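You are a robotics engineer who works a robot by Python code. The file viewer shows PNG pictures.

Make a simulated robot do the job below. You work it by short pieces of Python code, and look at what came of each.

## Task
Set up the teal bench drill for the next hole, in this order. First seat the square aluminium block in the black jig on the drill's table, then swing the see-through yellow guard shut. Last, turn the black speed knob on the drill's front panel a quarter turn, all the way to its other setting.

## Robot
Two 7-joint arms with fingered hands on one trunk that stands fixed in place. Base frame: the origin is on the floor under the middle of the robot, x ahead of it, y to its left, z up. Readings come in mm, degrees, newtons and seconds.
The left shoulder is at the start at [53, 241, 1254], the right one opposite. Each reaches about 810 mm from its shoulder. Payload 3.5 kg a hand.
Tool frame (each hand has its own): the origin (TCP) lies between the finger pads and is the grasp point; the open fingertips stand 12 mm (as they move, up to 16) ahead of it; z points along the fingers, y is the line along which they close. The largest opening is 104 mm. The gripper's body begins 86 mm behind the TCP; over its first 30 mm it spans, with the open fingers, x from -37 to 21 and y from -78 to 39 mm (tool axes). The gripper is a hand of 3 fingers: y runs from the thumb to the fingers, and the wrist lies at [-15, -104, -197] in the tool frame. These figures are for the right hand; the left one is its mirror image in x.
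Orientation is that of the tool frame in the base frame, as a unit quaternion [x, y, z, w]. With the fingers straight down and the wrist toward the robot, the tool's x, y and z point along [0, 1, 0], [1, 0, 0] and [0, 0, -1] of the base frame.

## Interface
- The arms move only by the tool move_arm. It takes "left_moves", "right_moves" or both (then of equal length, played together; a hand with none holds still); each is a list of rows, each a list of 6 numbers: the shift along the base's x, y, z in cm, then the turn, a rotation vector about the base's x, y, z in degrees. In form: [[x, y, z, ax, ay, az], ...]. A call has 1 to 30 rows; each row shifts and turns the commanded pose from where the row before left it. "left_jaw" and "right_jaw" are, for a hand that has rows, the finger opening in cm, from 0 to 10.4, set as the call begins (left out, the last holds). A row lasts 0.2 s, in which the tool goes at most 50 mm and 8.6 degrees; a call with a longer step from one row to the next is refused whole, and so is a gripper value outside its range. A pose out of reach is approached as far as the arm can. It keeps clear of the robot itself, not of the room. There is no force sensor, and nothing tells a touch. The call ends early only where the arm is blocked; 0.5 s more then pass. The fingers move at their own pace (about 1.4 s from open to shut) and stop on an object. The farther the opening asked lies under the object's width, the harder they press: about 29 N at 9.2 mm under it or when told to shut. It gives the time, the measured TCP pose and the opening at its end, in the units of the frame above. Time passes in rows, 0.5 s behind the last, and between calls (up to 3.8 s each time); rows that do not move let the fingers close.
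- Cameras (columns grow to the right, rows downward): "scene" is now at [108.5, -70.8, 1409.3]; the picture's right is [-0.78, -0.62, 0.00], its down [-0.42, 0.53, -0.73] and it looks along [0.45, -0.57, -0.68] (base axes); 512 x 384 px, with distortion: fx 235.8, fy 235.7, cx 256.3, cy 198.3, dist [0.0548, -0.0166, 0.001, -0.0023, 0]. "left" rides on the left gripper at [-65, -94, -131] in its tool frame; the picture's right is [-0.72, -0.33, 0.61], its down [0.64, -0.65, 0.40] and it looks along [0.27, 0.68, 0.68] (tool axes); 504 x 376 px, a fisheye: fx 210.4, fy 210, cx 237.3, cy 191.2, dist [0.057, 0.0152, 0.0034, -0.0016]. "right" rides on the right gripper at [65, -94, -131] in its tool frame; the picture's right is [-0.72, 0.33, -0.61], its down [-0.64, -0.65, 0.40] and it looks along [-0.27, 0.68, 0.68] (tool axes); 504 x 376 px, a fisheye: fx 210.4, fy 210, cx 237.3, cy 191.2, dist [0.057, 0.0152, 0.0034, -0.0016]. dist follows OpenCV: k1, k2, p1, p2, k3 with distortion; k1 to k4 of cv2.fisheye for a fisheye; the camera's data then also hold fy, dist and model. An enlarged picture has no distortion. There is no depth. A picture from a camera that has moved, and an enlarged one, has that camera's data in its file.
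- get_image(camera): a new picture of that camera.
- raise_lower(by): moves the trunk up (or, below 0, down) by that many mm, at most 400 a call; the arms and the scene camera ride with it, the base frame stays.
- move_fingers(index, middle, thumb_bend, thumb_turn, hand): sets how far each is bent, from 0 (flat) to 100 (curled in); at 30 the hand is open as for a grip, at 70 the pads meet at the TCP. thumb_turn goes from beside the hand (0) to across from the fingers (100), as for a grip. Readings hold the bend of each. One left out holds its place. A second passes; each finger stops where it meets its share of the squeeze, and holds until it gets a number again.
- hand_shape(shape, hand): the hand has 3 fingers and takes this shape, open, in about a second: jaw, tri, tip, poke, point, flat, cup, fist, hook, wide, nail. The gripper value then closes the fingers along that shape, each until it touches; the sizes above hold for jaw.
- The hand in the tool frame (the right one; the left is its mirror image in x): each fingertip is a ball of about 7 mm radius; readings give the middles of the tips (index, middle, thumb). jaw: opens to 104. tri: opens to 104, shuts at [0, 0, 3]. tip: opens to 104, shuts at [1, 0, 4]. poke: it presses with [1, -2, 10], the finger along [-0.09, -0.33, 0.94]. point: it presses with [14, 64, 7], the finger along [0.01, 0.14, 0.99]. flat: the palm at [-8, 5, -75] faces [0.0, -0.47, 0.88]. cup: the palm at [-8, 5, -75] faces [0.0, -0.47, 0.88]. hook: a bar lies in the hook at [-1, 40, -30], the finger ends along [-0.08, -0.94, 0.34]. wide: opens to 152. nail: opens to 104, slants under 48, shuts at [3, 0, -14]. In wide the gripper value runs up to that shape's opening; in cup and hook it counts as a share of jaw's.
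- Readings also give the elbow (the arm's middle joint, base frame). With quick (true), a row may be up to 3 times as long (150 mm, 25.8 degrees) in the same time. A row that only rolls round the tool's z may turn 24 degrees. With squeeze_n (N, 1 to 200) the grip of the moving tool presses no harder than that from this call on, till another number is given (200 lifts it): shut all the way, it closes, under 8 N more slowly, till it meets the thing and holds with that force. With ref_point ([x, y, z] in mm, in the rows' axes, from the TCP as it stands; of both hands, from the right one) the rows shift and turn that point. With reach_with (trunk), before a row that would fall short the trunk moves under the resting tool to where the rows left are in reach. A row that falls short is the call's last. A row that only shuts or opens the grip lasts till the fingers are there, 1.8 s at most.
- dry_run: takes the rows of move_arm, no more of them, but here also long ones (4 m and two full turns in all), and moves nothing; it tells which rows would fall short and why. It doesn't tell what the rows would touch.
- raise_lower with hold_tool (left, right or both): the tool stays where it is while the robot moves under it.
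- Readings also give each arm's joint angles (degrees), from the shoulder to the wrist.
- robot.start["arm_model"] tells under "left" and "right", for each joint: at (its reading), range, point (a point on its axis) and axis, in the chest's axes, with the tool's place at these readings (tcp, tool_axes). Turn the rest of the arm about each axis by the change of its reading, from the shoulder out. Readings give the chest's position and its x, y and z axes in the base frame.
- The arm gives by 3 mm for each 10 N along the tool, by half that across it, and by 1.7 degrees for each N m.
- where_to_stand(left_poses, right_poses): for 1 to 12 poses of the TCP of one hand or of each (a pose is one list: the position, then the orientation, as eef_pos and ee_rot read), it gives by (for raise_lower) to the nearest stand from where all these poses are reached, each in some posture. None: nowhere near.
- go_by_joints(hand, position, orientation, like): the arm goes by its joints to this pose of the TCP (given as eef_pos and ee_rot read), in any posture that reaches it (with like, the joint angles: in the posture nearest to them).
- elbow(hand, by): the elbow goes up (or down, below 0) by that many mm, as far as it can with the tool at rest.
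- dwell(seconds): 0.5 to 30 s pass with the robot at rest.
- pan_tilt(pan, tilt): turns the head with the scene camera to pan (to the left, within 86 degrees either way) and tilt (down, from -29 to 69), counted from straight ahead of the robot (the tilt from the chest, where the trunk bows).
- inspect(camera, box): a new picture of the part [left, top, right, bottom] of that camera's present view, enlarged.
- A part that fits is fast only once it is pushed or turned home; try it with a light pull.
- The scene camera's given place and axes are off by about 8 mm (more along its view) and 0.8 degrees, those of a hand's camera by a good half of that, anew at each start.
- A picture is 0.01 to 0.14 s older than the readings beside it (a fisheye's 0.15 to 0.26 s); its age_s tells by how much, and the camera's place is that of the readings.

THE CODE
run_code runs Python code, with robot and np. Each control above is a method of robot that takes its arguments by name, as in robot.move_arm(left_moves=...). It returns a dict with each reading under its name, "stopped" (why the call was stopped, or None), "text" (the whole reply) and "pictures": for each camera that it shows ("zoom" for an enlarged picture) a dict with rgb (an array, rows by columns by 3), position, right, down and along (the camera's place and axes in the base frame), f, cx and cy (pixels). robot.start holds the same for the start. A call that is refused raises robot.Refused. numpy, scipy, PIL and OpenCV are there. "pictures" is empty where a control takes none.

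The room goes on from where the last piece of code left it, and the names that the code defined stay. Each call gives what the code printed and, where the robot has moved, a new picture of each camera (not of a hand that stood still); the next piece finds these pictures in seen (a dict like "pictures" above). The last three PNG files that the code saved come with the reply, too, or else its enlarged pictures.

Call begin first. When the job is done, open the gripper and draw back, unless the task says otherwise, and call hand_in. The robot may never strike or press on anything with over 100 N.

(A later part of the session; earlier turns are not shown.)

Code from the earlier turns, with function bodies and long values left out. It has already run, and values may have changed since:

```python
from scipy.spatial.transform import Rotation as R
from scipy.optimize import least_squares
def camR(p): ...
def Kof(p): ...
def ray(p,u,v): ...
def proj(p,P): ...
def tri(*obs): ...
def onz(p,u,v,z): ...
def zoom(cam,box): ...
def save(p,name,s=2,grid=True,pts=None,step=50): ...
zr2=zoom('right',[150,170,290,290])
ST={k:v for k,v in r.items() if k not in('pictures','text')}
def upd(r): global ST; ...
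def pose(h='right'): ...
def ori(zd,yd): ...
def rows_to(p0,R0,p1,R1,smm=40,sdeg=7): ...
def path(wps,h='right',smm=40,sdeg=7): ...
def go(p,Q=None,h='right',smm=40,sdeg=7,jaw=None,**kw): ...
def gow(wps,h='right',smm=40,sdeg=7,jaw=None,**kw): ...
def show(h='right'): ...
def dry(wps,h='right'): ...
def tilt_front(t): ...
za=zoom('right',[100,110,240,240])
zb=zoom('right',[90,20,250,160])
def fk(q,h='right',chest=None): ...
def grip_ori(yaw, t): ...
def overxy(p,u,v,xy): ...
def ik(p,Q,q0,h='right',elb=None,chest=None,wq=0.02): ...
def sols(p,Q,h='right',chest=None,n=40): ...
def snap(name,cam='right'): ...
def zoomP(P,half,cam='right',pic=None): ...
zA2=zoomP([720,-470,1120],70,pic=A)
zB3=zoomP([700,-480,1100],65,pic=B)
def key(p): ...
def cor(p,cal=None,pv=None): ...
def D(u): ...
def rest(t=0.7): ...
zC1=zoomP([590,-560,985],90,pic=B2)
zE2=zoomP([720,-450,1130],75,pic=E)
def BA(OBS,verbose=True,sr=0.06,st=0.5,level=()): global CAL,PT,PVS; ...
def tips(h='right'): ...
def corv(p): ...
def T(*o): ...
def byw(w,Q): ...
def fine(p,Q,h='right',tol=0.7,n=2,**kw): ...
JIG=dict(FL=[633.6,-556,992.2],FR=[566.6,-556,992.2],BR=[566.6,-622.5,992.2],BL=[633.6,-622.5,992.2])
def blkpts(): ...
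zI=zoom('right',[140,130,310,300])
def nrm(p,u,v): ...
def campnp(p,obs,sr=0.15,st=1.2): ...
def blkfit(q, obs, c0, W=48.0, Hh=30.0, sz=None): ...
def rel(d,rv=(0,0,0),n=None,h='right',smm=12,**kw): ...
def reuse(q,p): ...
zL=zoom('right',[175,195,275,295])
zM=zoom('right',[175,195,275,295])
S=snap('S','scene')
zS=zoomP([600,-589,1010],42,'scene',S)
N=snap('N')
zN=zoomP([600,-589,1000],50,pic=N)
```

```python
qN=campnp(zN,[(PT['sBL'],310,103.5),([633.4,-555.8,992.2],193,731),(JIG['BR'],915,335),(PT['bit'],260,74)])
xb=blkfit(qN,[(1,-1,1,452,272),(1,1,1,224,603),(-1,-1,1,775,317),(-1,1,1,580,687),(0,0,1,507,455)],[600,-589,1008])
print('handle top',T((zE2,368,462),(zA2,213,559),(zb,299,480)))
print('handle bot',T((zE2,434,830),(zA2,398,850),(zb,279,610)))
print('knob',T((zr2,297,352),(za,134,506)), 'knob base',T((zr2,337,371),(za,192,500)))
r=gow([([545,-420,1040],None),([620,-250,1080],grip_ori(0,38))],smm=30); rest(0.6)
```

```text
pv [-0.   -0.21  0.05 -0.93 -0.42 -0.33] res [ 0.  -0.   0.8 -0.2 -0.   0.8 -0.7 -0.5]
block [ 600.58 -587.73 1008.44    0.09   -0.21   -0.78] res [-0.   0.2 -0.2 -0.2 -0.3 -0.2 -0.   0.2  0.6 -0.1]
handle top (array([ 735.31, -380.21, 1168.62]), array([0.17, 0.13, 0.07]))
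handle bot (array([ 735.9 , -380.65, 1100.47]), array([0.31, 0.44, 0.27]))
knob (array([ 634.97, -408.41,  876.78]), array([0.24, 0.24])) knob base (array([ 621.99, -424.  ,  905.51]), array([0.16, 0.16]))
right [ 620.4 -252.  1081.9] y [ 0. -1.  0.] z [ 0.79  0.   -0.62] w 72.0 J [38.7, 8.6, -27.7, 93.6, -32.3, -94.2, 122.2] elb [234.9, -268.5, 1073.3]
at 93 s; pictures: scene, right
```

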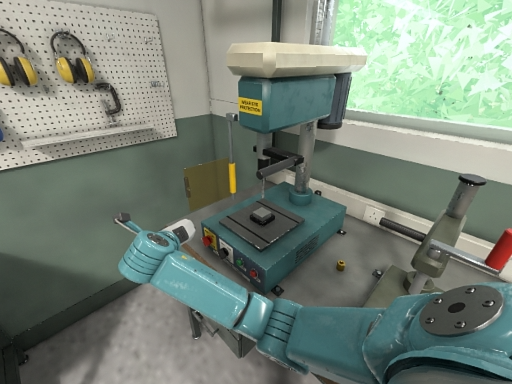

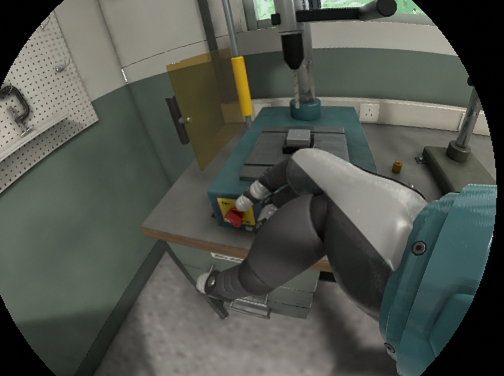

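```python
def oriB(h,t):
    a=np.radians(h);t=np.radians(t)
    return ori([np.cos(a)*np.cos(t),np.sin(a)*np.cos(t),-np.sin(t)],[-np.sin(a),np.cos(a),0])
HG=np.array([690.2,-529.2]); 
def bar(th): # plate angle
    a=np.radians(th-8.7); return np.r_[HG+155.6*np.array([np.cos(a),np.sin(a)]),1135]
print(ST['chest position'])
for ch in ([21.6,0,1309],[55,0,1160]):
  print('chest',ch)
  for th,h in((81.7,-70),(135,-60),(180,-60)):
    print(th,h); sols(bar(th)+[-10,-10,0],oriB(h,0),chest=ch,n=14)
def oriK(a,t=0):  # a: roll; y_tool angle from +x toward +z
    a=np.radians(a); return R.from_euler('x',t,degrees=True)*ori([0,-1,0],[np.cos(a),0,np.sin(a)])
print(robot.where_to_stand(right_poses=[[617,-400,905,*oriK(a).as_quat()] for a in(-45,0,45,52)])['text'])
print(robot.where_to_stand(right_poses=[[730,-390,1135,*oriB(-70,0).as_quat()],[540,-510,1135,*oriB(-70,0).as_quat()]])['text'])
```

```text
[21.3, -1.0, 1305.9]
chest [21.6, 0, 1309]
81.7 -70
[ 51.   4.  -9.  55. -66. -39. -18.] elb [ 282. -260. 1124.] wr [ 560. -241. 1150.]
[ 53. -11.  24.  55. -94. -22. -24.] elb [ 285. -192. 1134.] wr [ 560. -241. 1150.]
[ 55.  16. -34.  55. 131.  50. 172.] elb [ 288. -306. 1144.] wr [ 560. -241. 1150.]
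[ 58.  19. -43.  55. -44. -53.  -4.] elb [ 291. -318. 1154.] wr [ 560. -241. 1150.]
[  63.  -22.   57.   55.   24.    9. -170.] elb [ 297. -148. 1174.] wr [ 560. -241. 1150.]
[ 75.  26. -86.  55. -18. -63.  15.] elb [ 310. -348. 1218.] wr [ 560. -241. 1150.]
[ 95. -19. 135.  55.  72. -35.  79.] elb [ 334. -161. 1294.] wr [ 560. -241. 1150.]
[  97.   17. -142.   55. -164.   63. -138.] elb [ 336. -312. 1302.] wr [ 560. -241. 1150.]
135 -60
[ 19.   6.   6. 106. -27. -37. -63.] elb [ 149. -273. 1026.] wr [ 399. -295. 1150.]
[  25.  -15.   25.  106.   -8.  -29. -105.] elb [ 172. -172. 1043.] wr [ 399. -295. 1150.]
[ 21.  29. -14. 106. -34. -49. -32.] elb [ 147. -378. 1060.] wr [ 399. -295. 1150.]
[ 33.  48. -41. 106. 149.  62. 172.] elb [ 168. -452. 1132.] wr [ 399. -295. 1150.]
[ 42.  53. -54. 106. -29. -66.  -0.] elb [ 179. -468. 1163.] wr [ 399. -295. 1150.]
[  87.   57. -112.  106.  -18.  -78.   26.] elb [ 227. -478. 1275.] wr [ 399. -295. 1150.]
[110. -23. 147. 106.  29. -66. 121.] elb [ 320. -137. 1367.] wr [ 399. -295. 1150.]
180 -60
[ 10.  14.  21. 113.  -1. -34. -79.] elb [  99. -324. 1022.] wr [ 337. -397. 1150.]
[  5.  32.   9. 113. -17. -37. -45.] elb [  74. -403. 1054.] wr [ 337. -397. 1150.]
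[  35.  -19.   55.  113.   28.  -46. -149.] elb [ 208. -163. 1067.] wr [ 337. -397. 1150.]
[  40.  -22.   61.  113. -151.   49.   24.] elb [ 224. -150. 1083.] wr [ 337. -397. 1150.]
[  5.  56. -10. 113. 151.  47. 172.] elb [  73. -489. 1137.] wr [ 337. -397. 1150.]
[ 37.  77. -57. 113. -30. -60.  19.] elb [ 106. -528. 1238.] wr [ 337. -397. 1150.]
[  45.   78.  -67.  113.  150.   61. -159.] elb [ 110. -529. 1247.] wr [ 337. -397. 1150.]
[  79.   78. -105.  113.  -29.  -65.   29.] elb [ 127. -530. 1278.] wr [ 337. -397. 1150.]
[ 99. -17. 129. 113.  20. -77. 143.] elb [ 337. -173. 1318.] wr [ 337. -397. 1150.]
chest [55, 0, 1160]
81.7 -70
[ 56.  11. -14.  79. -38. -58. -46.] elb [ 329. -290. 1001.] wr [ 560. -241. 1150.]
[ 59. -18.  26.  79. -54. -34. -77.] elb [ 329. -157. 1016.] wr [ 560. -241. 1150.]
[ 64.  26. -39.  79. -25. -67. -29.] elb [ 329. -355. 1040.] wr [ 560. -241. 1150.]
[ 67.  29. -45.  79. 158.  69. 155.] elb [ 329. -368. 1055.] wr [ 560. -241. 1150.]
[ 83.  37. -74.  79.  -8. -73.  -8.] elb [ 331. -398. 1118.] wr [ 560. -241. 1150.]
[ 108.   35. -116.   79.   11.  -73.   15.] elb [ 332. -392. 1211.] wr [ 560. -241. 1150.]
[ 114.   32. -126.   79. -164.   71. -159.] elb [ 333. -380. 1236.] wr [ 560. -241. 1150.]
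[123. -23. 146.  79.  55. -31.  84.] elb [ 334. -137. 1278.] wr [ 560. -241. 1150.]
135 -60
[ 36.  -6.  16. 123. -15. -61. -97.] elb [ 260. -215.  921.] wr [ 399. -295. 1150.]
[ 33.  19.  -1. 123. -14. -68. -67.] elb [ 239. -340.  924.] wr [ 399. -295. 1150.]
[  43.  -23.   29.  123.  -12.  -57. -119.] elb [ 275. -135.  957.] wr [ 399. -295. 1150.]
[ 42.  51. -27. 123.  -9. -75. -31.] elb [ 221. -465. 1017.] wr [ 399. -295. 1150.]
[ 64.  64. -56. 123.  -5. -78. -12.] elb [ 217. -501. 1095.] wr [ 399. -295. 1150.]
180 -60
[  39.   -2.   38.  128.    8.  -70. -115.] elb [ 267. -246.  925.] wr [ 337. -397. 1150.]
[ 18.  37.  18. 128.   7. -63. -65.] elb [ 160. -427.  936.] wr [ 337. -397. 1150.]
[  9.  59.  11. 128.   4. -61. -37.] elb [ 118. -502. 1012.] wr [ 337. -397. 1150.]
[  64.  -23.   62.  128.    6.  -74. -151.] elb [ 331. -146. 1027.] wr [ 337. -397. 1150.]
[  2.  76.   8. 128.   1. -60. -16.] elb [ 101. -534. 1088.] wr [ 337. -397. 1150.]
[ 35.  92. -35. 128.  -2. -60.   4.] elb [  99. -543. 1166.] wr [ 337. -397. 1150.]
[120. -23. 118. 128.  -2. -76. 152.] elb [ 339. -146. 1274.] wr [ 337. -397. 1150.]
by: -300.0
by: -200.0
at 93 s; pictures: scene
```

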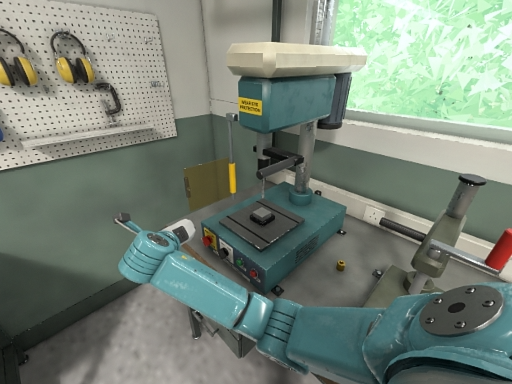

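```python
def jpath(q1,n=24,h='right',verbose=True):
    q0=np.array(ST[h+'_joint angles']);w=[]
    p0,Q0=pose(h);_,_,t0,R0=fk(q0,h)
    for s in np.linspace(0,1,n+1)[1:]:
        pts,axs,tcp,Rt=fk(q0+(np.array(q1)-q0)*s,h); Q=R.from_matrix(Rt); w.append((tcp,Q))
        if verbose and round(s*n)%3==0: print('elb',np.round(pts[3]),'wr',np.round(pts[5]),'tcp',np.round(tcp),'cam',np.round(tcp+Q.apply([65,-94,-131])))
    return w
Qg=oriB(-72,0); zt,yt=Qg.as_matrix()[:,2],Qg.as_matrix()[:,1]
Ph=bar(81.7)-22*yt+14*zt+[0,0,-3]; Ppre=Ph-130*zt; print(Ph,Ppre)
q1,e=ik(Ppre,Qg,[51,4,-9,65,-66,-50,-18]);print(q1,e)
w=jpath(q1)
```

```text
[ 719.1  -400.51 1132.  ] [ 678.92 -276.87 1132.  ]
[ 44.    -5.28 -17.03  66.53 -70.65 -55.27 -20.41] 0.0014110322005934973
elb [ 238. -265. 1075.] wr [ 465. -146. 1187.] tcp [ 630. -253. 1082.] cam [ 569. -138. 1196.]
elb [ 241. -257. 1078.] wr [ 475. -144. 1183.] tcp [ 639. -258. 1082.] cam [ 577. -123. 1172.]
elb [ 244. -248. 1080.] wr [ 484. -142. 1178.] tcp [ 646. -264. 1083.] cam [ 580. -116. 1145.]
elb [ 247. -240. 1082.] wr [ 493. -139. 1172.] tcp [ 652. -271. 1087.] cam [ 578. -117. 1117.]
elb [ 250. -231. 1085.] wr [ 500. -136. 1167.] tcp [ 657. -278. 1094.] cam [ 573. -126. 1092.]
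elb [ 252. -222. 1088.] wr [ 507. -132. 1160.] tcp [ 663. -282. 1104.] cam [ 565. -142. 1074.]
elb [ 255. -214. 1091.] wr [ 513. -127. 1154.] tcp [ 670. -283. 1117.] cam [ 556. -161. 1065.]
elb [ 257. -205. 1095.] wr [ 519. -122. 1147.] tcp [ 679. -277. 1132.] cam [ 549. -181. 1067.]
at 93 s; pictures: none, as the robot has not moved
```

```python
upd(robot.hand_shape(shape='jaw',hand='right'))
r=gow(w,smm=40,sdeg=8,jaw=8.0); rest(0.7); show(); print(ST['right_fingertips'])
O=snap('O'); zO=zoomP(bar(81.7),75,pic=O); save(cor(zO),'a.png',pts=[bar(81.7)+[0,0,34],bar(81.7)-[0,0,34],PT['gBot'],PT['gTop'],PT['stud'],PT['pin']]+tips())
```

```text
right [ 678.4 -274.2 1130.6] y [0.95 0.31 0.  ] z [ 0.31 -0.95 -0.01] w 78.6 J [68.4, 18.0, -77.8, 67.2, -24.1, -82.5, 5.8] elb [309.9, -307.9, 1185.7]
right [ 678.5 -274.5 1130.6] y [0.95 0.31 0.  ] z [ 0.31 -0.95 -0.01] w 78.6 J [68.4, 18.1, -77.8, 67.2, -24.1, -82.5, 5.9] elb [309.9, -307.9, 1185.7]
[[6.6, 47.1, 3.4], [-10.8, 48.1, 3.5], [0.1, -47.8, 3.0]]
at 100 s; pictures: scene, right, a.png
```

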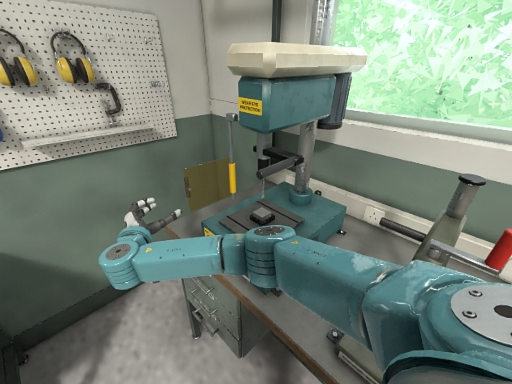

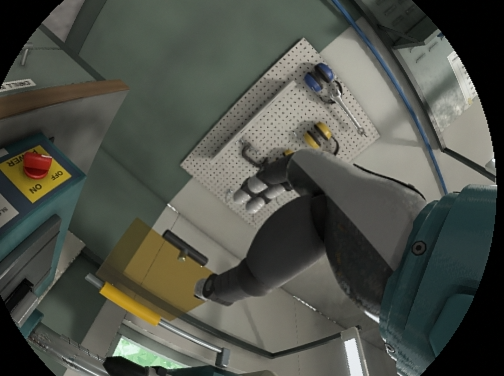

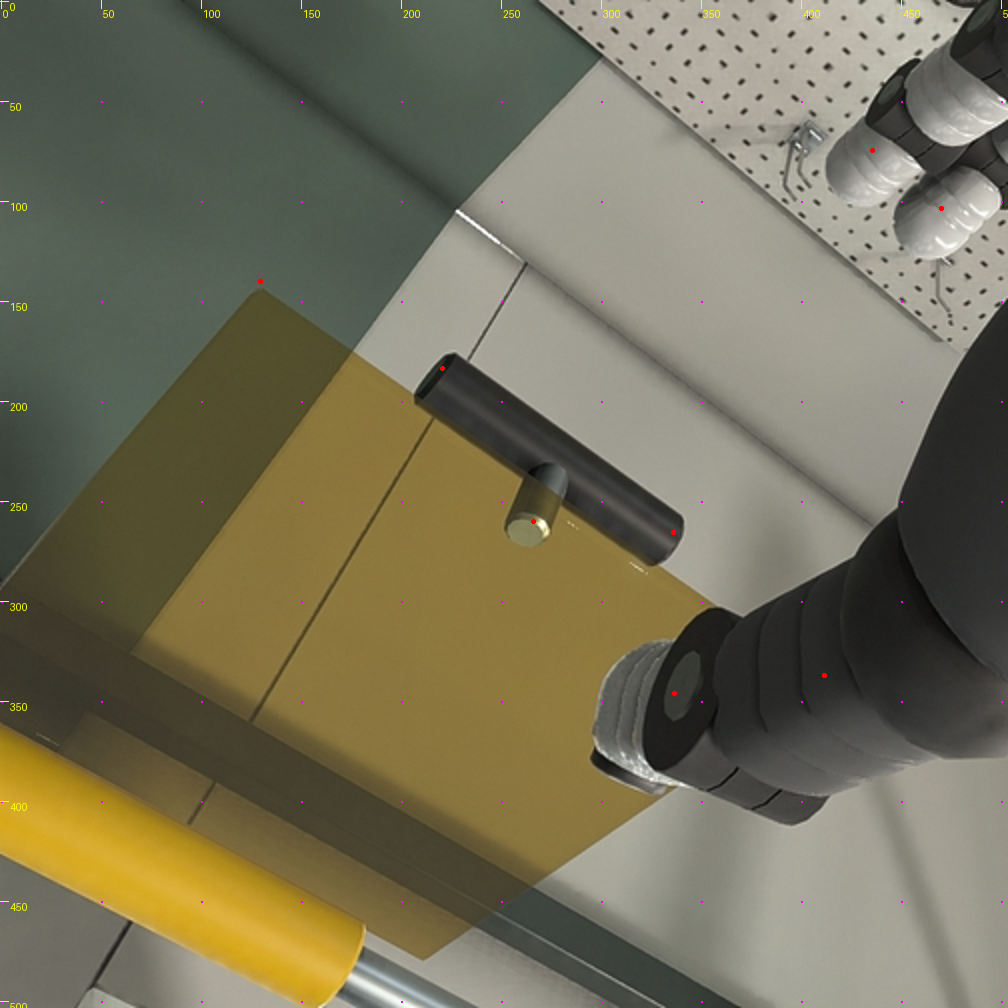

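```python
r=upd(robot.elbow(hand='right',by=-110)); show()
r=go(Ph-35*zt,Qg,smm=20); r=go(Ph,Qg,smm=10); rest(0.6); show()
O=snap('O'); zO=zoomP(bar(81.7),75,pic=O); save(cor(zO),'a.png',pts=[bar(81.7)+[0,0,34],bar(81.7)-[0,0,34],PT['gBot'],PT['gTop'],PT['stud'],PT['pin']]+tips())
S=snap('S','scene'); zS=zoomP([690,-430,1130],60,'scene',S); save(zS,'b.png')
```

```text
right [ 678.6 -273.9 1130.5] y [0.95 0.31 0.  ] z [ 0.31 -0.95 -0.01] w 78.6 J [46.1, 1.0, -27.8, 67.2, -61.5, -61.9, -17.1] elb [264.2, -232.0, 1099.9]
right [ 709.1 -368.1 1134.5] y [ 0.95  0.31 -0.  ] z [ 0.31 -0.95  0.01] w 78.6 J [50.4, 9.1, -23.9, 59.8, -57.4, -51.7, -14.8] elb [279.6, -277.1, 1117.4]
right [ 718.7 -401.9 1132.3] y [0.95 0.31 0.  ] z [ 0.31 -0.95 -0.01] w 78.6 J [51.9, 11.8, -22.7, 56.1, -56.1, -47.3, -12.9] elb [282.5, -290.1, 1125.2]
right [ 718.7 -401.7 1132.4] y [0.95 0.31 0.  ] z [ 0.31 -0.95 -0.01] w 78.6 J [51.8, 11.8, -22.7, 56.1, -56.1, -47.3, -13.0] elb [282.5, -290.1, 1125.2]
at 105 s; pictures: scene, right, a.png, b.png
```

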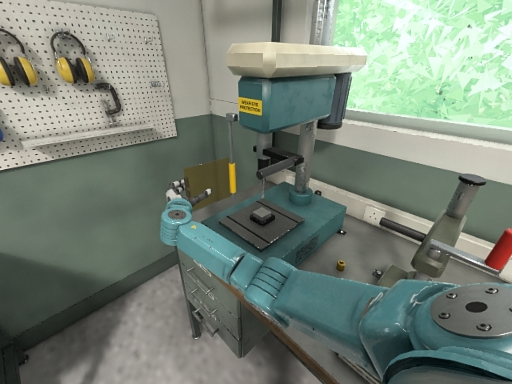

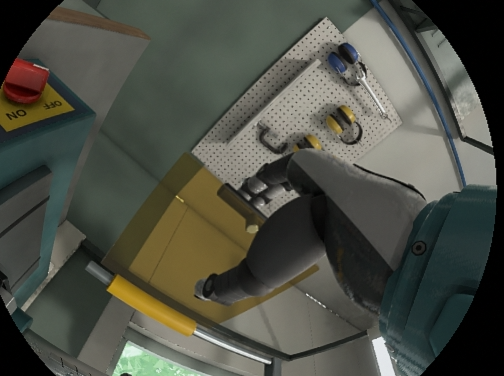

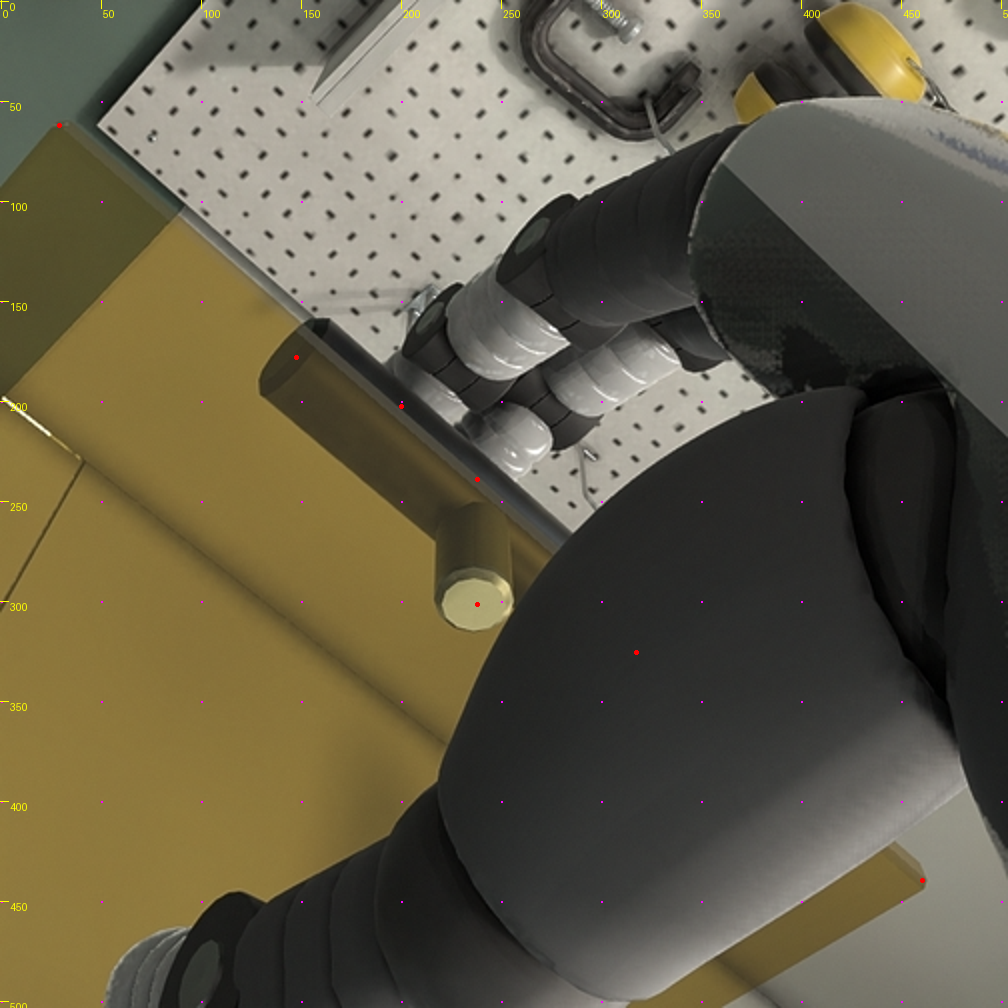

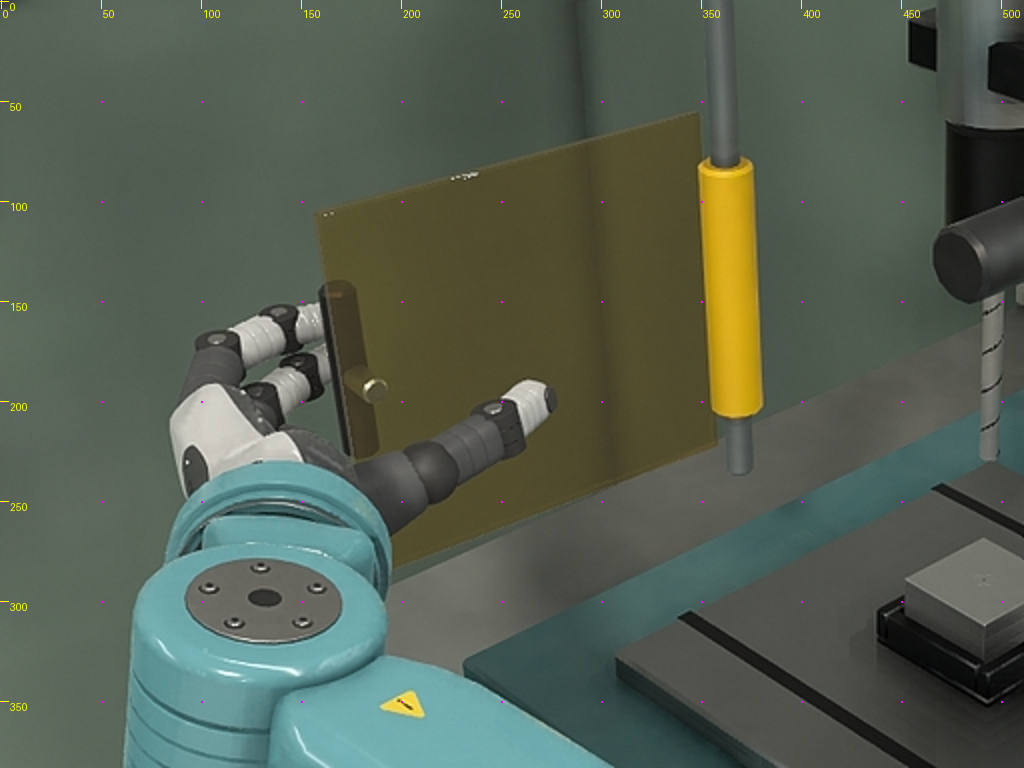

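```python
def hd(th): return np.interp(th,[82,140,180],[-72,-60,-38])
def gp(th,yb=40,zb=-14):
    Q=oriB(hd(th),0);M=Q.as_matrix(); return (bar(th)-yb*M[:,1]-zb*M[:,2]+[0,0,-3],Q)
def guardpts(th):
    a=np.radians(th);e=HG+164.7*np.array([np.cos(a),np.sin(a)]);s=HG+152.7*np.array([np.cos(a-np.radians(0.7)),np.sin(a-np.radians(0.7))])
    return [np.r_[e,1059.8],np.r_[e,1209.7],np.r_[s,1134.9],bar(th)+[0,0,34],bar(th)-[0,0,34]]
w=[gp(th) for th in np.arange(82,113,3)]
r=gow(w,smm=9); rest(0.6); show()
O=snap('O'); zO=zoomP(bar(112),80,pic=O); save(cor(zO),'a.png',pts=guardpts(112))
```

```text
right [ 623.2 -406.8 1129.6] y [ 0.91  0.41 -0.  ] z [ 0.41 -0.91  0.01] w 78.3 J [29.8, 22.8, -18.9, 94.3, -42.3, -52.7, -27.4] elb [190.9, -347.9, 1063.1]
right [ 623.4 -406.8 1129.6] y [0.91 0.41 0.  ] z [ 0.41 -0.91  0.01] w 78.3 J [29.8, 22.8, -18.9, 94.2, -42.5, -52.8, -27.4] elb [190.9, -347.9, 1063.1]
at 108 s; pictures: scene, right, a.png
```

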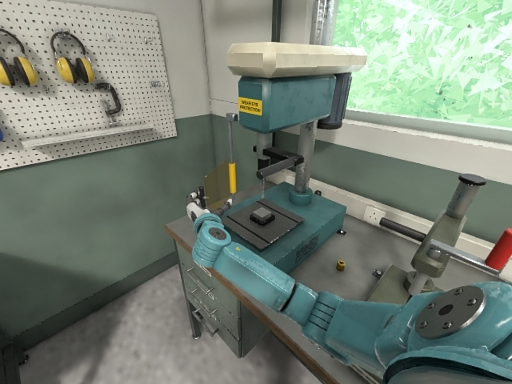

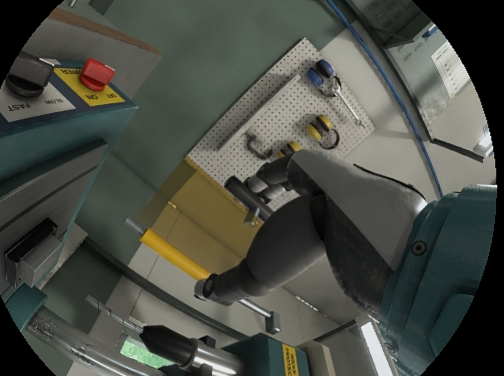

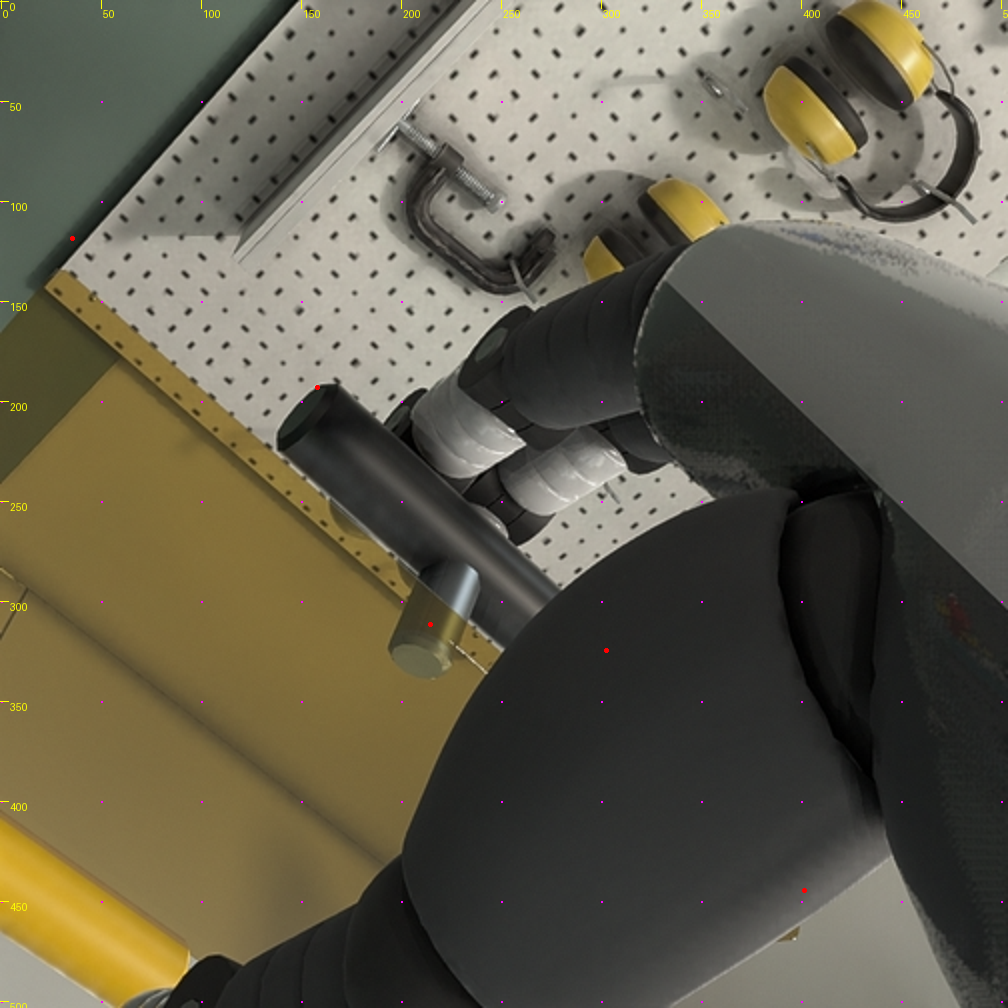

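```python
def gang(p,obs):
    q=cor(p)
    s=least_squares(lambda x:np.concatenate([proj(q,guardpts(x[0])[i])-[D(u),D(v)] for i,u,v in obs]),[130.]); print('angle',s.x,'res',s.fun); return s.x[0]
th=gang(zO,[(0,50,282),(2,420,660),(4,306,415)])
p,Q=pose(); print(Q.inv().apply(bar(th)-p))
r=upd(robot.elbow(hand='right',by=-40)); show()
w=[gp(t,yb=35) for t in np.arange(117,151,3)]
r=gow(w,smm=10); rest(0.6); show()
O=snap('O'); zO=zoomP(bar(150),80,pic=O); save(cor(zO),'a.png',pts=guardpts(150))
```

```text
angle [114.76] res [-4.96 -5.06 -1.76  0.35 -0.55 -1.13]
[ -5.47  32.74 -15.08]
right [ 623.2 -407.8 1130.8] y [0.91 0.41 0.  ] z [ 0.41 -0.91  0.01] w 78.0 J [27.4, 12.8, -7.6, 94.4, -44.7, -45.1, -38.4] elb [188.0, -302.1, 1045.0]
right [ 547.9 -461.8 1132.1] y [ 0.81  0.58 -0.  ] z [ 0.58 -0.81 -0.  ] w 80.0 J [7.3, 33.1, 1.0, 114.2, -18.6, -38.7, -41.5] elb [87.7, -407.8, 1054.0]
right [ 547.7 -461.4 1133.3] y [ 0.81  0.58 -0.  ] z [ 0.58 -0.81 -0.  ] w 80.0 J [7.3, 33.1, 1.1, 114.2, -18.6, -38.6, -41.5] elb [86.0, -404.7, 1053.4]
at 113 s; pictures: scene, right, a.png
```

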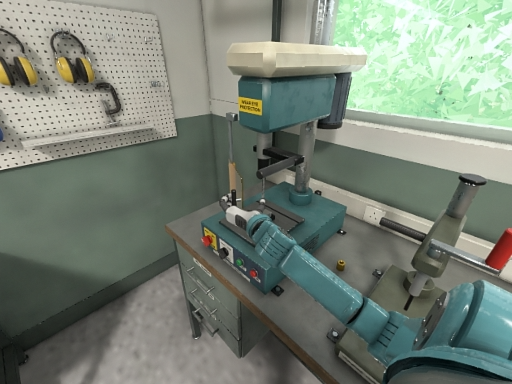

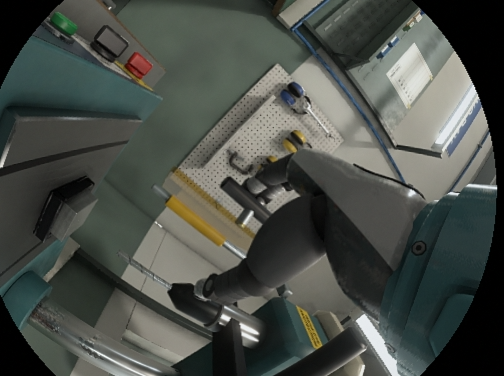

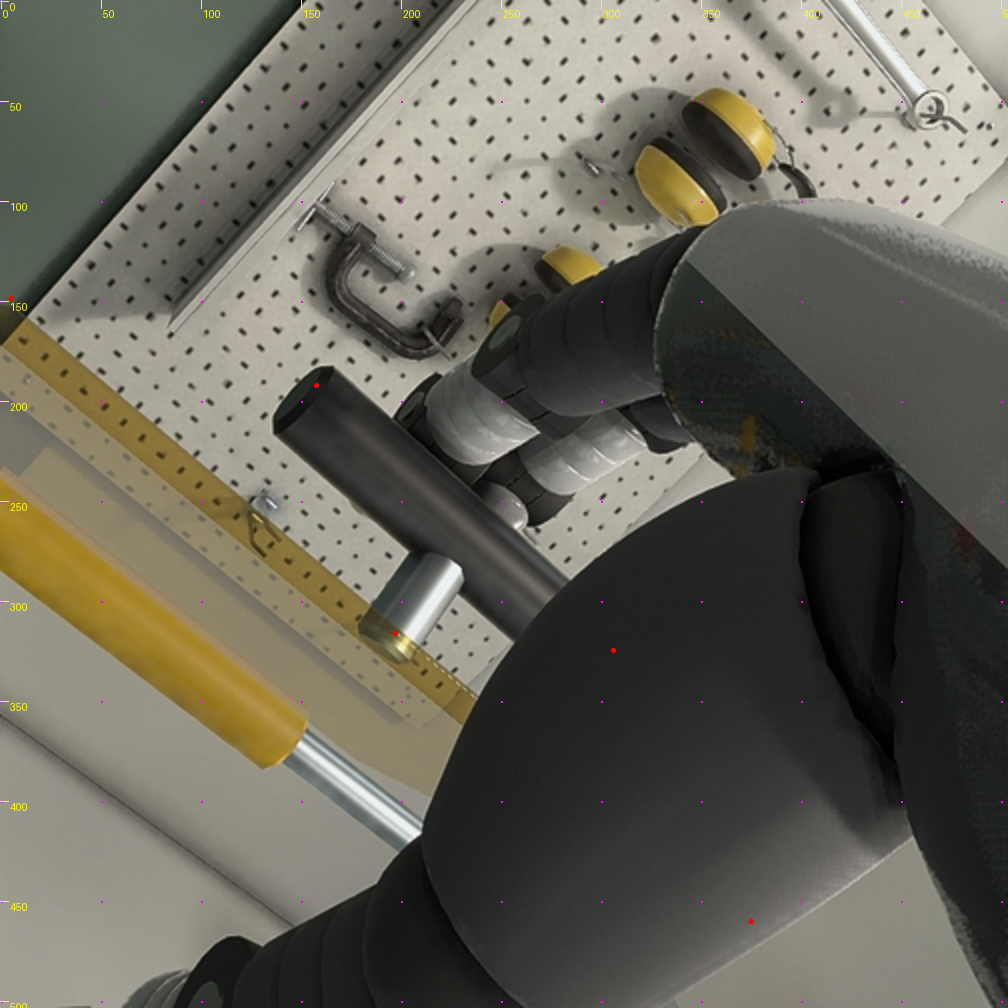

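```python
r=upd(robot.elbow(hand='right',by=-50)); show()
w=[gp(t,yb=33) for t in np.arange(153,174.1,3)]
r=gow(w,smm=6); rest(0.6); show()
O=snap('O'); zO=zoomP(bar(174),90,pic=O); save(cor(zO),'a.png',pts=guardpts(174))
S=snap('S','scene'); zS=zoomP([590,-520,1130],60,'scene',S); save(zS,'b.png')
```

```text
right [ 547.1 -460.8 1131.6] y [ 0.81  0.58 -0.  ] z [ 0.58 -0.81 -0.  ] w 80.1 J [10.2, 13.2, 14.5, 114.0, -2.0, -34.5, -77.3] elb [104.6, -317.6, 1019.8]
right [ 529.9 -524.7 1131.1] y [0.66 0.76 0.  ] z [ 0.76 -0.66  0.01] w 79.7 J [-4.9, 44.1, 16.5, 107.1, 28.8, -15.4, -72.9] elb [38.1, -457.8, 1089.7]
right [ 529.9 -524.5 1130.9] y [0.66 0.75 0.  ] z [ 0.75 -0.66  0.01] w 79.7 J [-4.9, 44.1, 16.5, 107.1, 28.8, -15.5, -72.9] elb [38.1, -457.8, 1089.7]
at 118 s; pictures: scene, right, a.png, b.png
```

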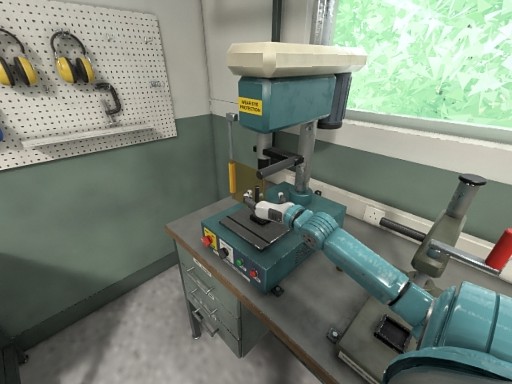

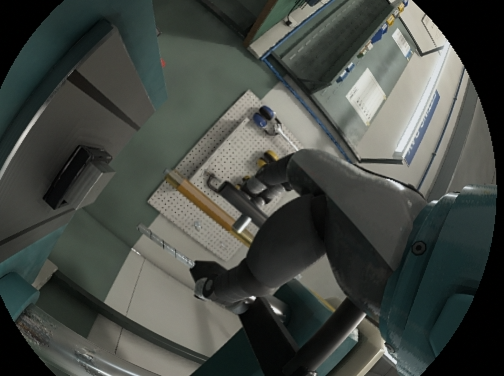

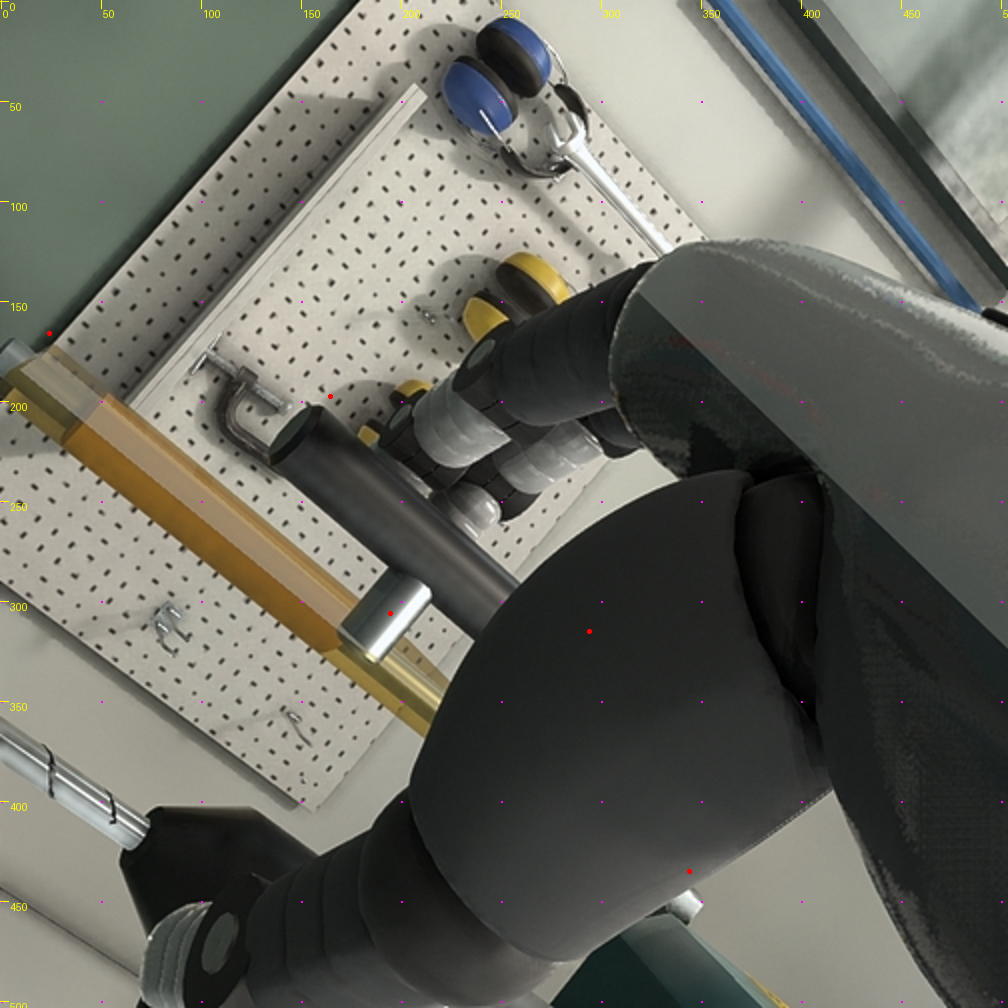

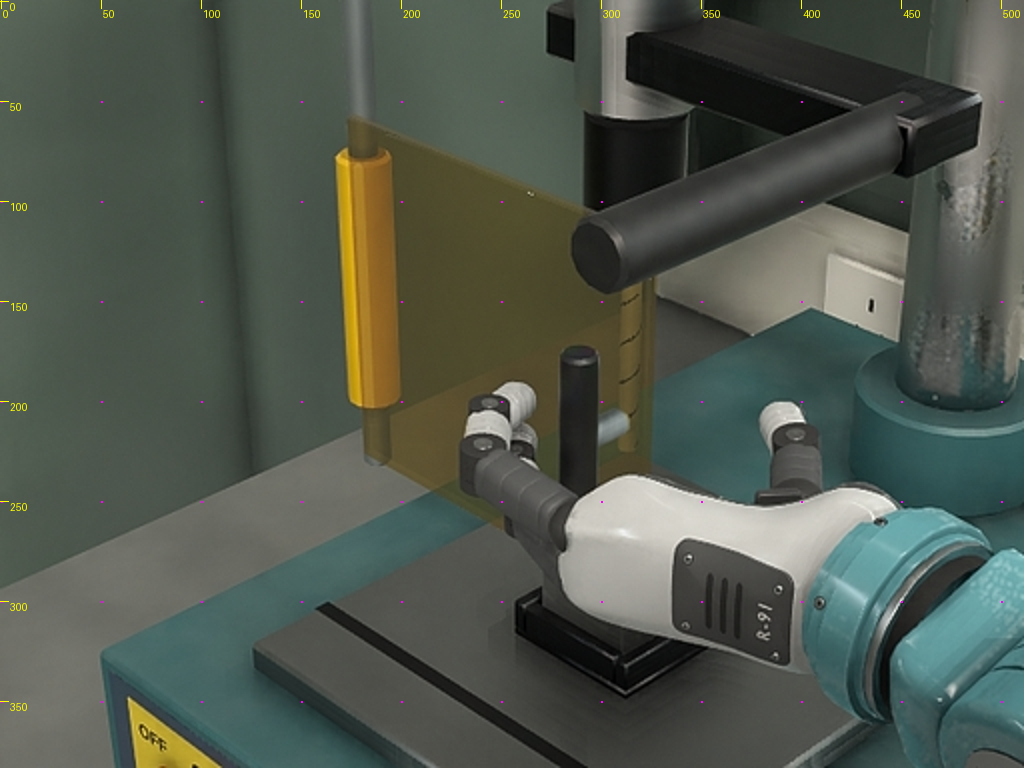

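```python
th=gang(zO,[(2,354,648),(4,296,435)])
r=upd(robot.elbow(hand='right',by=-70)); rest(0.6); show()
O=snap('O'); zO=zoomP(bar(178),90,pic=O); save(cor(zO),'a.png',pts=guardpts(180)+[PT['pin'],PT['bit']])
```

```text
angle [177.36] res [2.38 2.15 1.35 0.84]
right [ 530.  -524.4 1130.7] y [0.66 0.76 0.  ] z [ 0.76 -0.66  0.01] w 79.7 J [11.2, 14.8, 35.6, 107.1, 55.3, -41.6, -128.2] elb [104.3, -332.4, 1024.2]
at 120 s; pictures: scene, a.png
```

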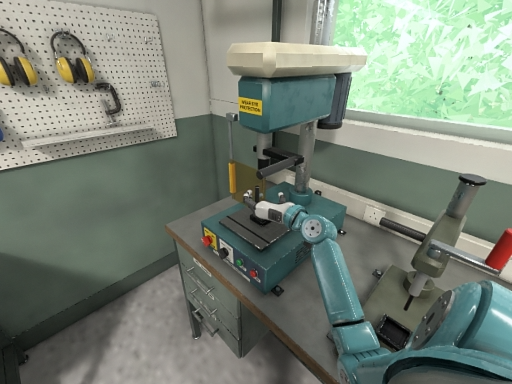

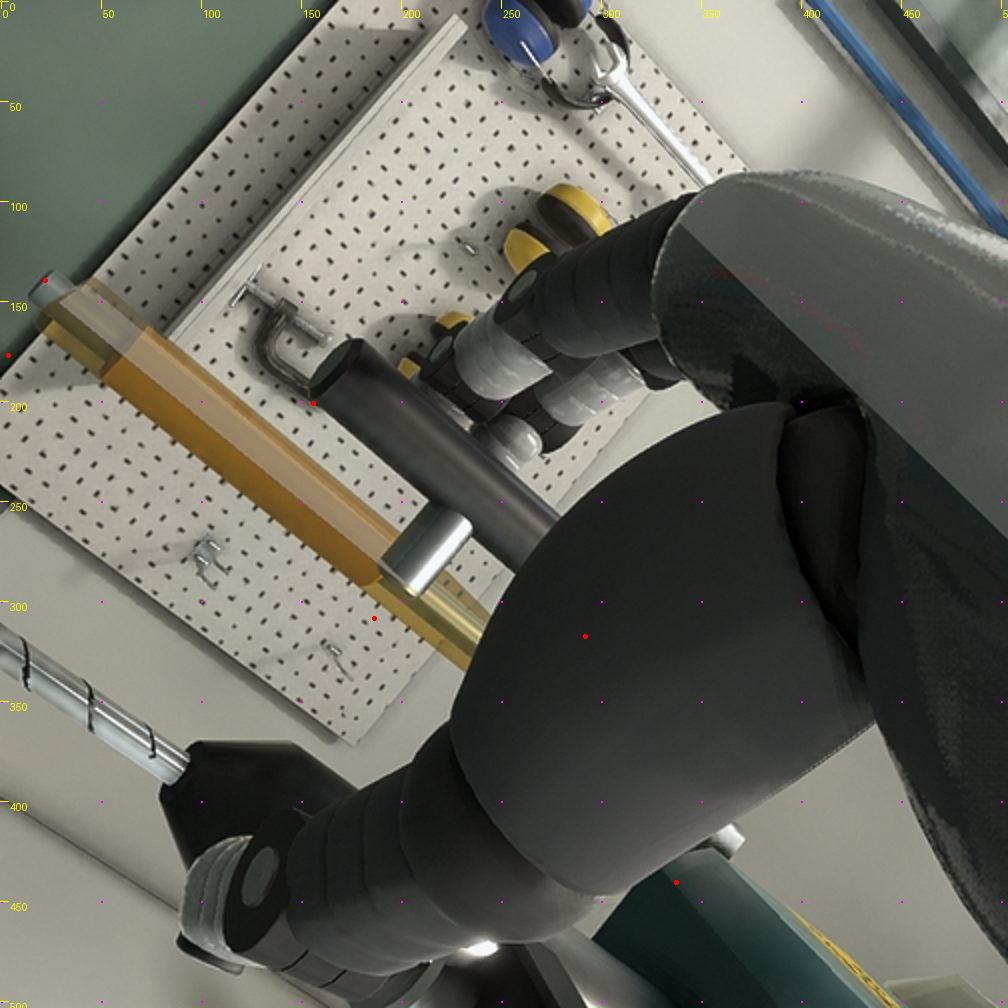

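```python
ic,e=T((zB3,845,594),(zC1,157,393),(zI,82,260),(zA2,777,767)); print('inner corner when open',ic,e)
d=PT['gBot'][:2]-ic[:2]; a0=np.degrees(np.arctan2(d[1],d[0])); print('plate dir open',a0,'now',a0+177.3-81.7)
S=snap('S','scene'); zS1=zoomP([560,-520,1130],42,'scene',S)
p0,Qa0=gp(174,yb=33); p1,Qa1=gp(178.8,yb=33)
r=rel(p1-p0,rv=(Qa1*Qa0.inv()).as_rotvec(degrees=True),n=4); rest(0.6); show()
zS2=zoomP([560,-520,1130],42,'scene',S); save(zS1,'a.png'); save(zS2,'b.png')
O=snap('O'); zO=zoomP(bar(178),90,pic=O); save(cor(zO),'c.png',pts=guardpts(177.3)+[PT['pin'],PT['bit']])
```

```text
inner corner when open [ 698.57 -523.38 1059.97] [0.37 0.26 0.43 0.6 ]
plate dir open 84.38686675022257 now 179.9868667502226
right [ 527.6 -537.8 1130.5] y [0.62 0.78 0.  ] z [ 0.78 -0.62  0.  ] w 78.0 J [10.0, 18.8, 36.4, 104.1, 63.2, -42.0, -131.9] elb [99.4, -352.2, 1030.6]
at 122 s; pictures: scene, right, a.png, b.png, c.png
```

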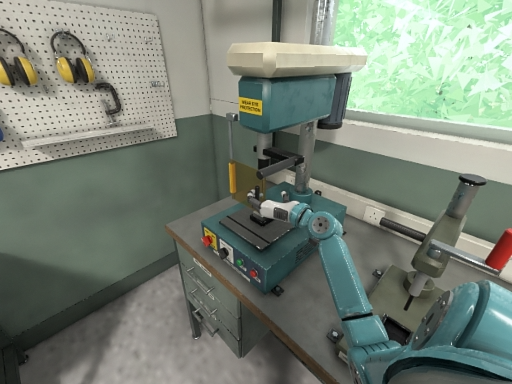

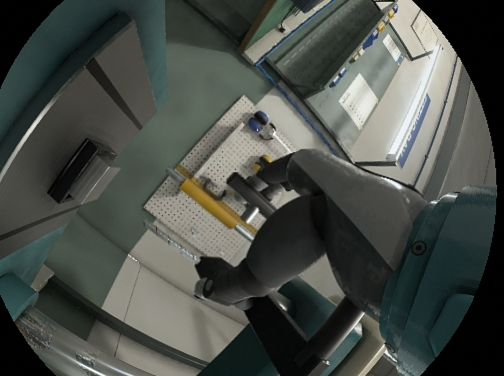

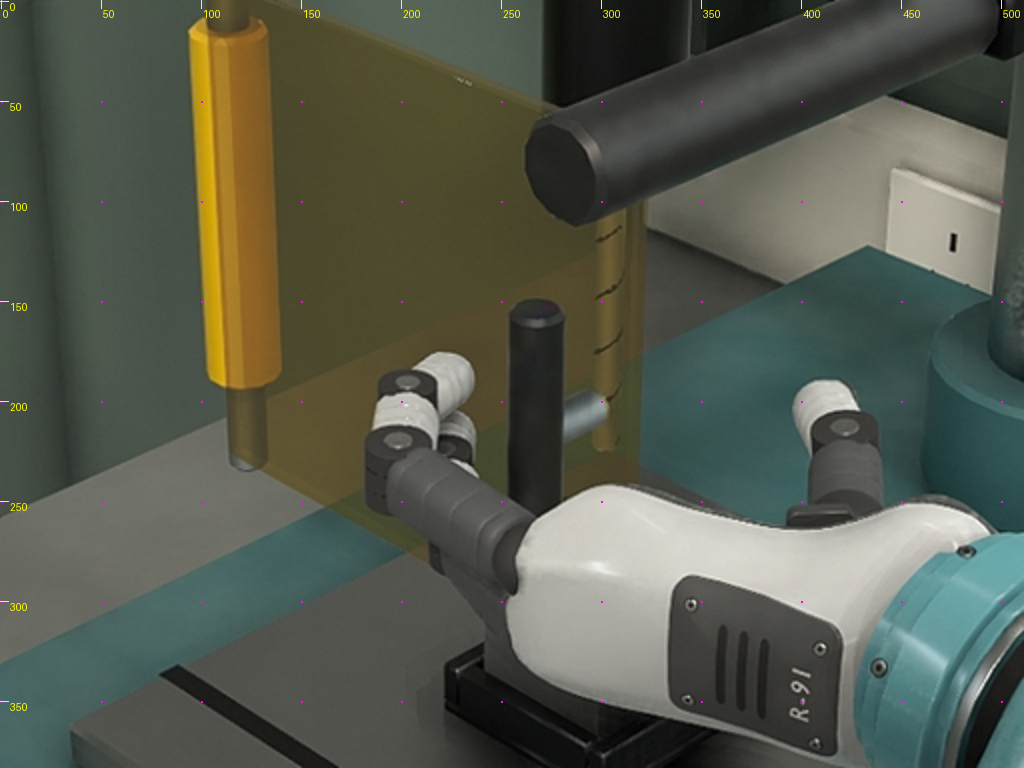

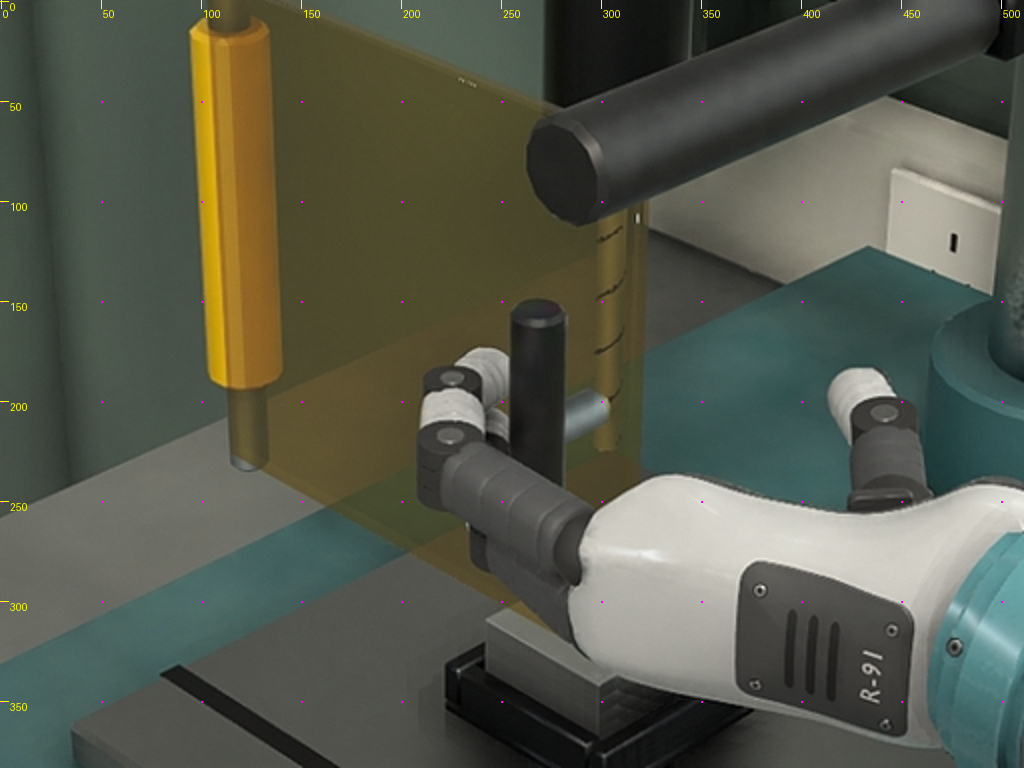

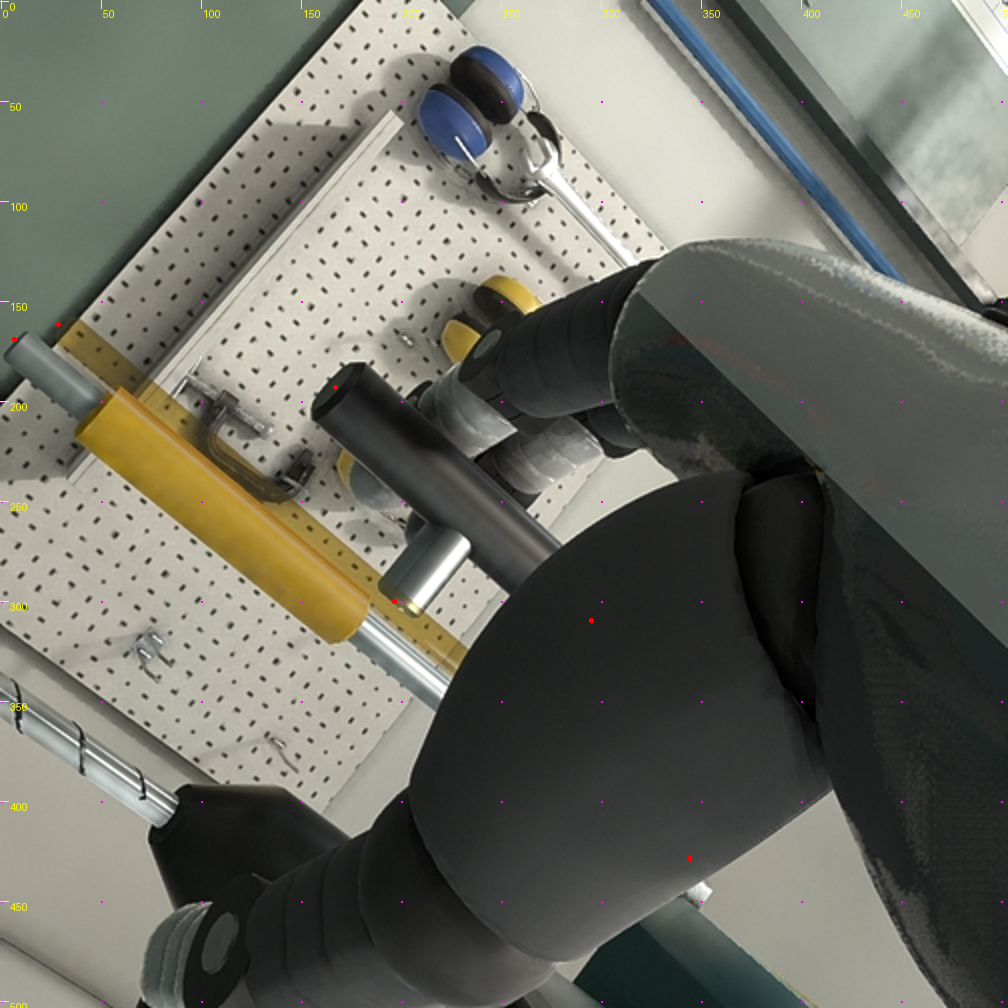

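```python
p,Q=pose()
r=gow([(p+[-6,25,0],Q),(p+[-12,110,0],Q)],smm=15)
r=gow([([560,-330,1110],oriB(-60,0)),([600,-270,1080],oriB(-85,0))],smm=30); rest(0.6); show()
S=snap('S','scene'); zS=zoomP([600,-520,1080],75,'scene',S); save(zS,'a.png')
```

```text
right [ 516.9 -429.4 1130.5] y [0.63 0.78 0.  ] z [ 0.78 -0.63  0.  ] w 79.1 J [2.0, 12.0, 23.4, 121.5, 38.0, -36.2, -109.7] elb [61.9, -313.2, 1009.3]
STOPPED stopped in row 1 (right hand): the arm was blocked; the commanded pose is now the measured one
right [ 513.8 -427.8 1127.3] y [0.63 0.78 0.01] z [ 0.78 -0.63  0.  ] w 79.1 J [-8.2, 58.4, -3.4, 121.2, -30.6, -29.8, -4.9] elb [38.6, -496.8, 1144.7]
right [ 513.6 -427.8 1127.5] y [0.63 0.78 0.01] z [ 0.78 -0.63  0.  ] w 79.1 J [-8.2, 58.3, -3.4, 121.2, -30.5, -29.8, -4.9] elb [38.6, -496.8, 1144.7]
at 128 s; pictures: scene, right, a.png
```

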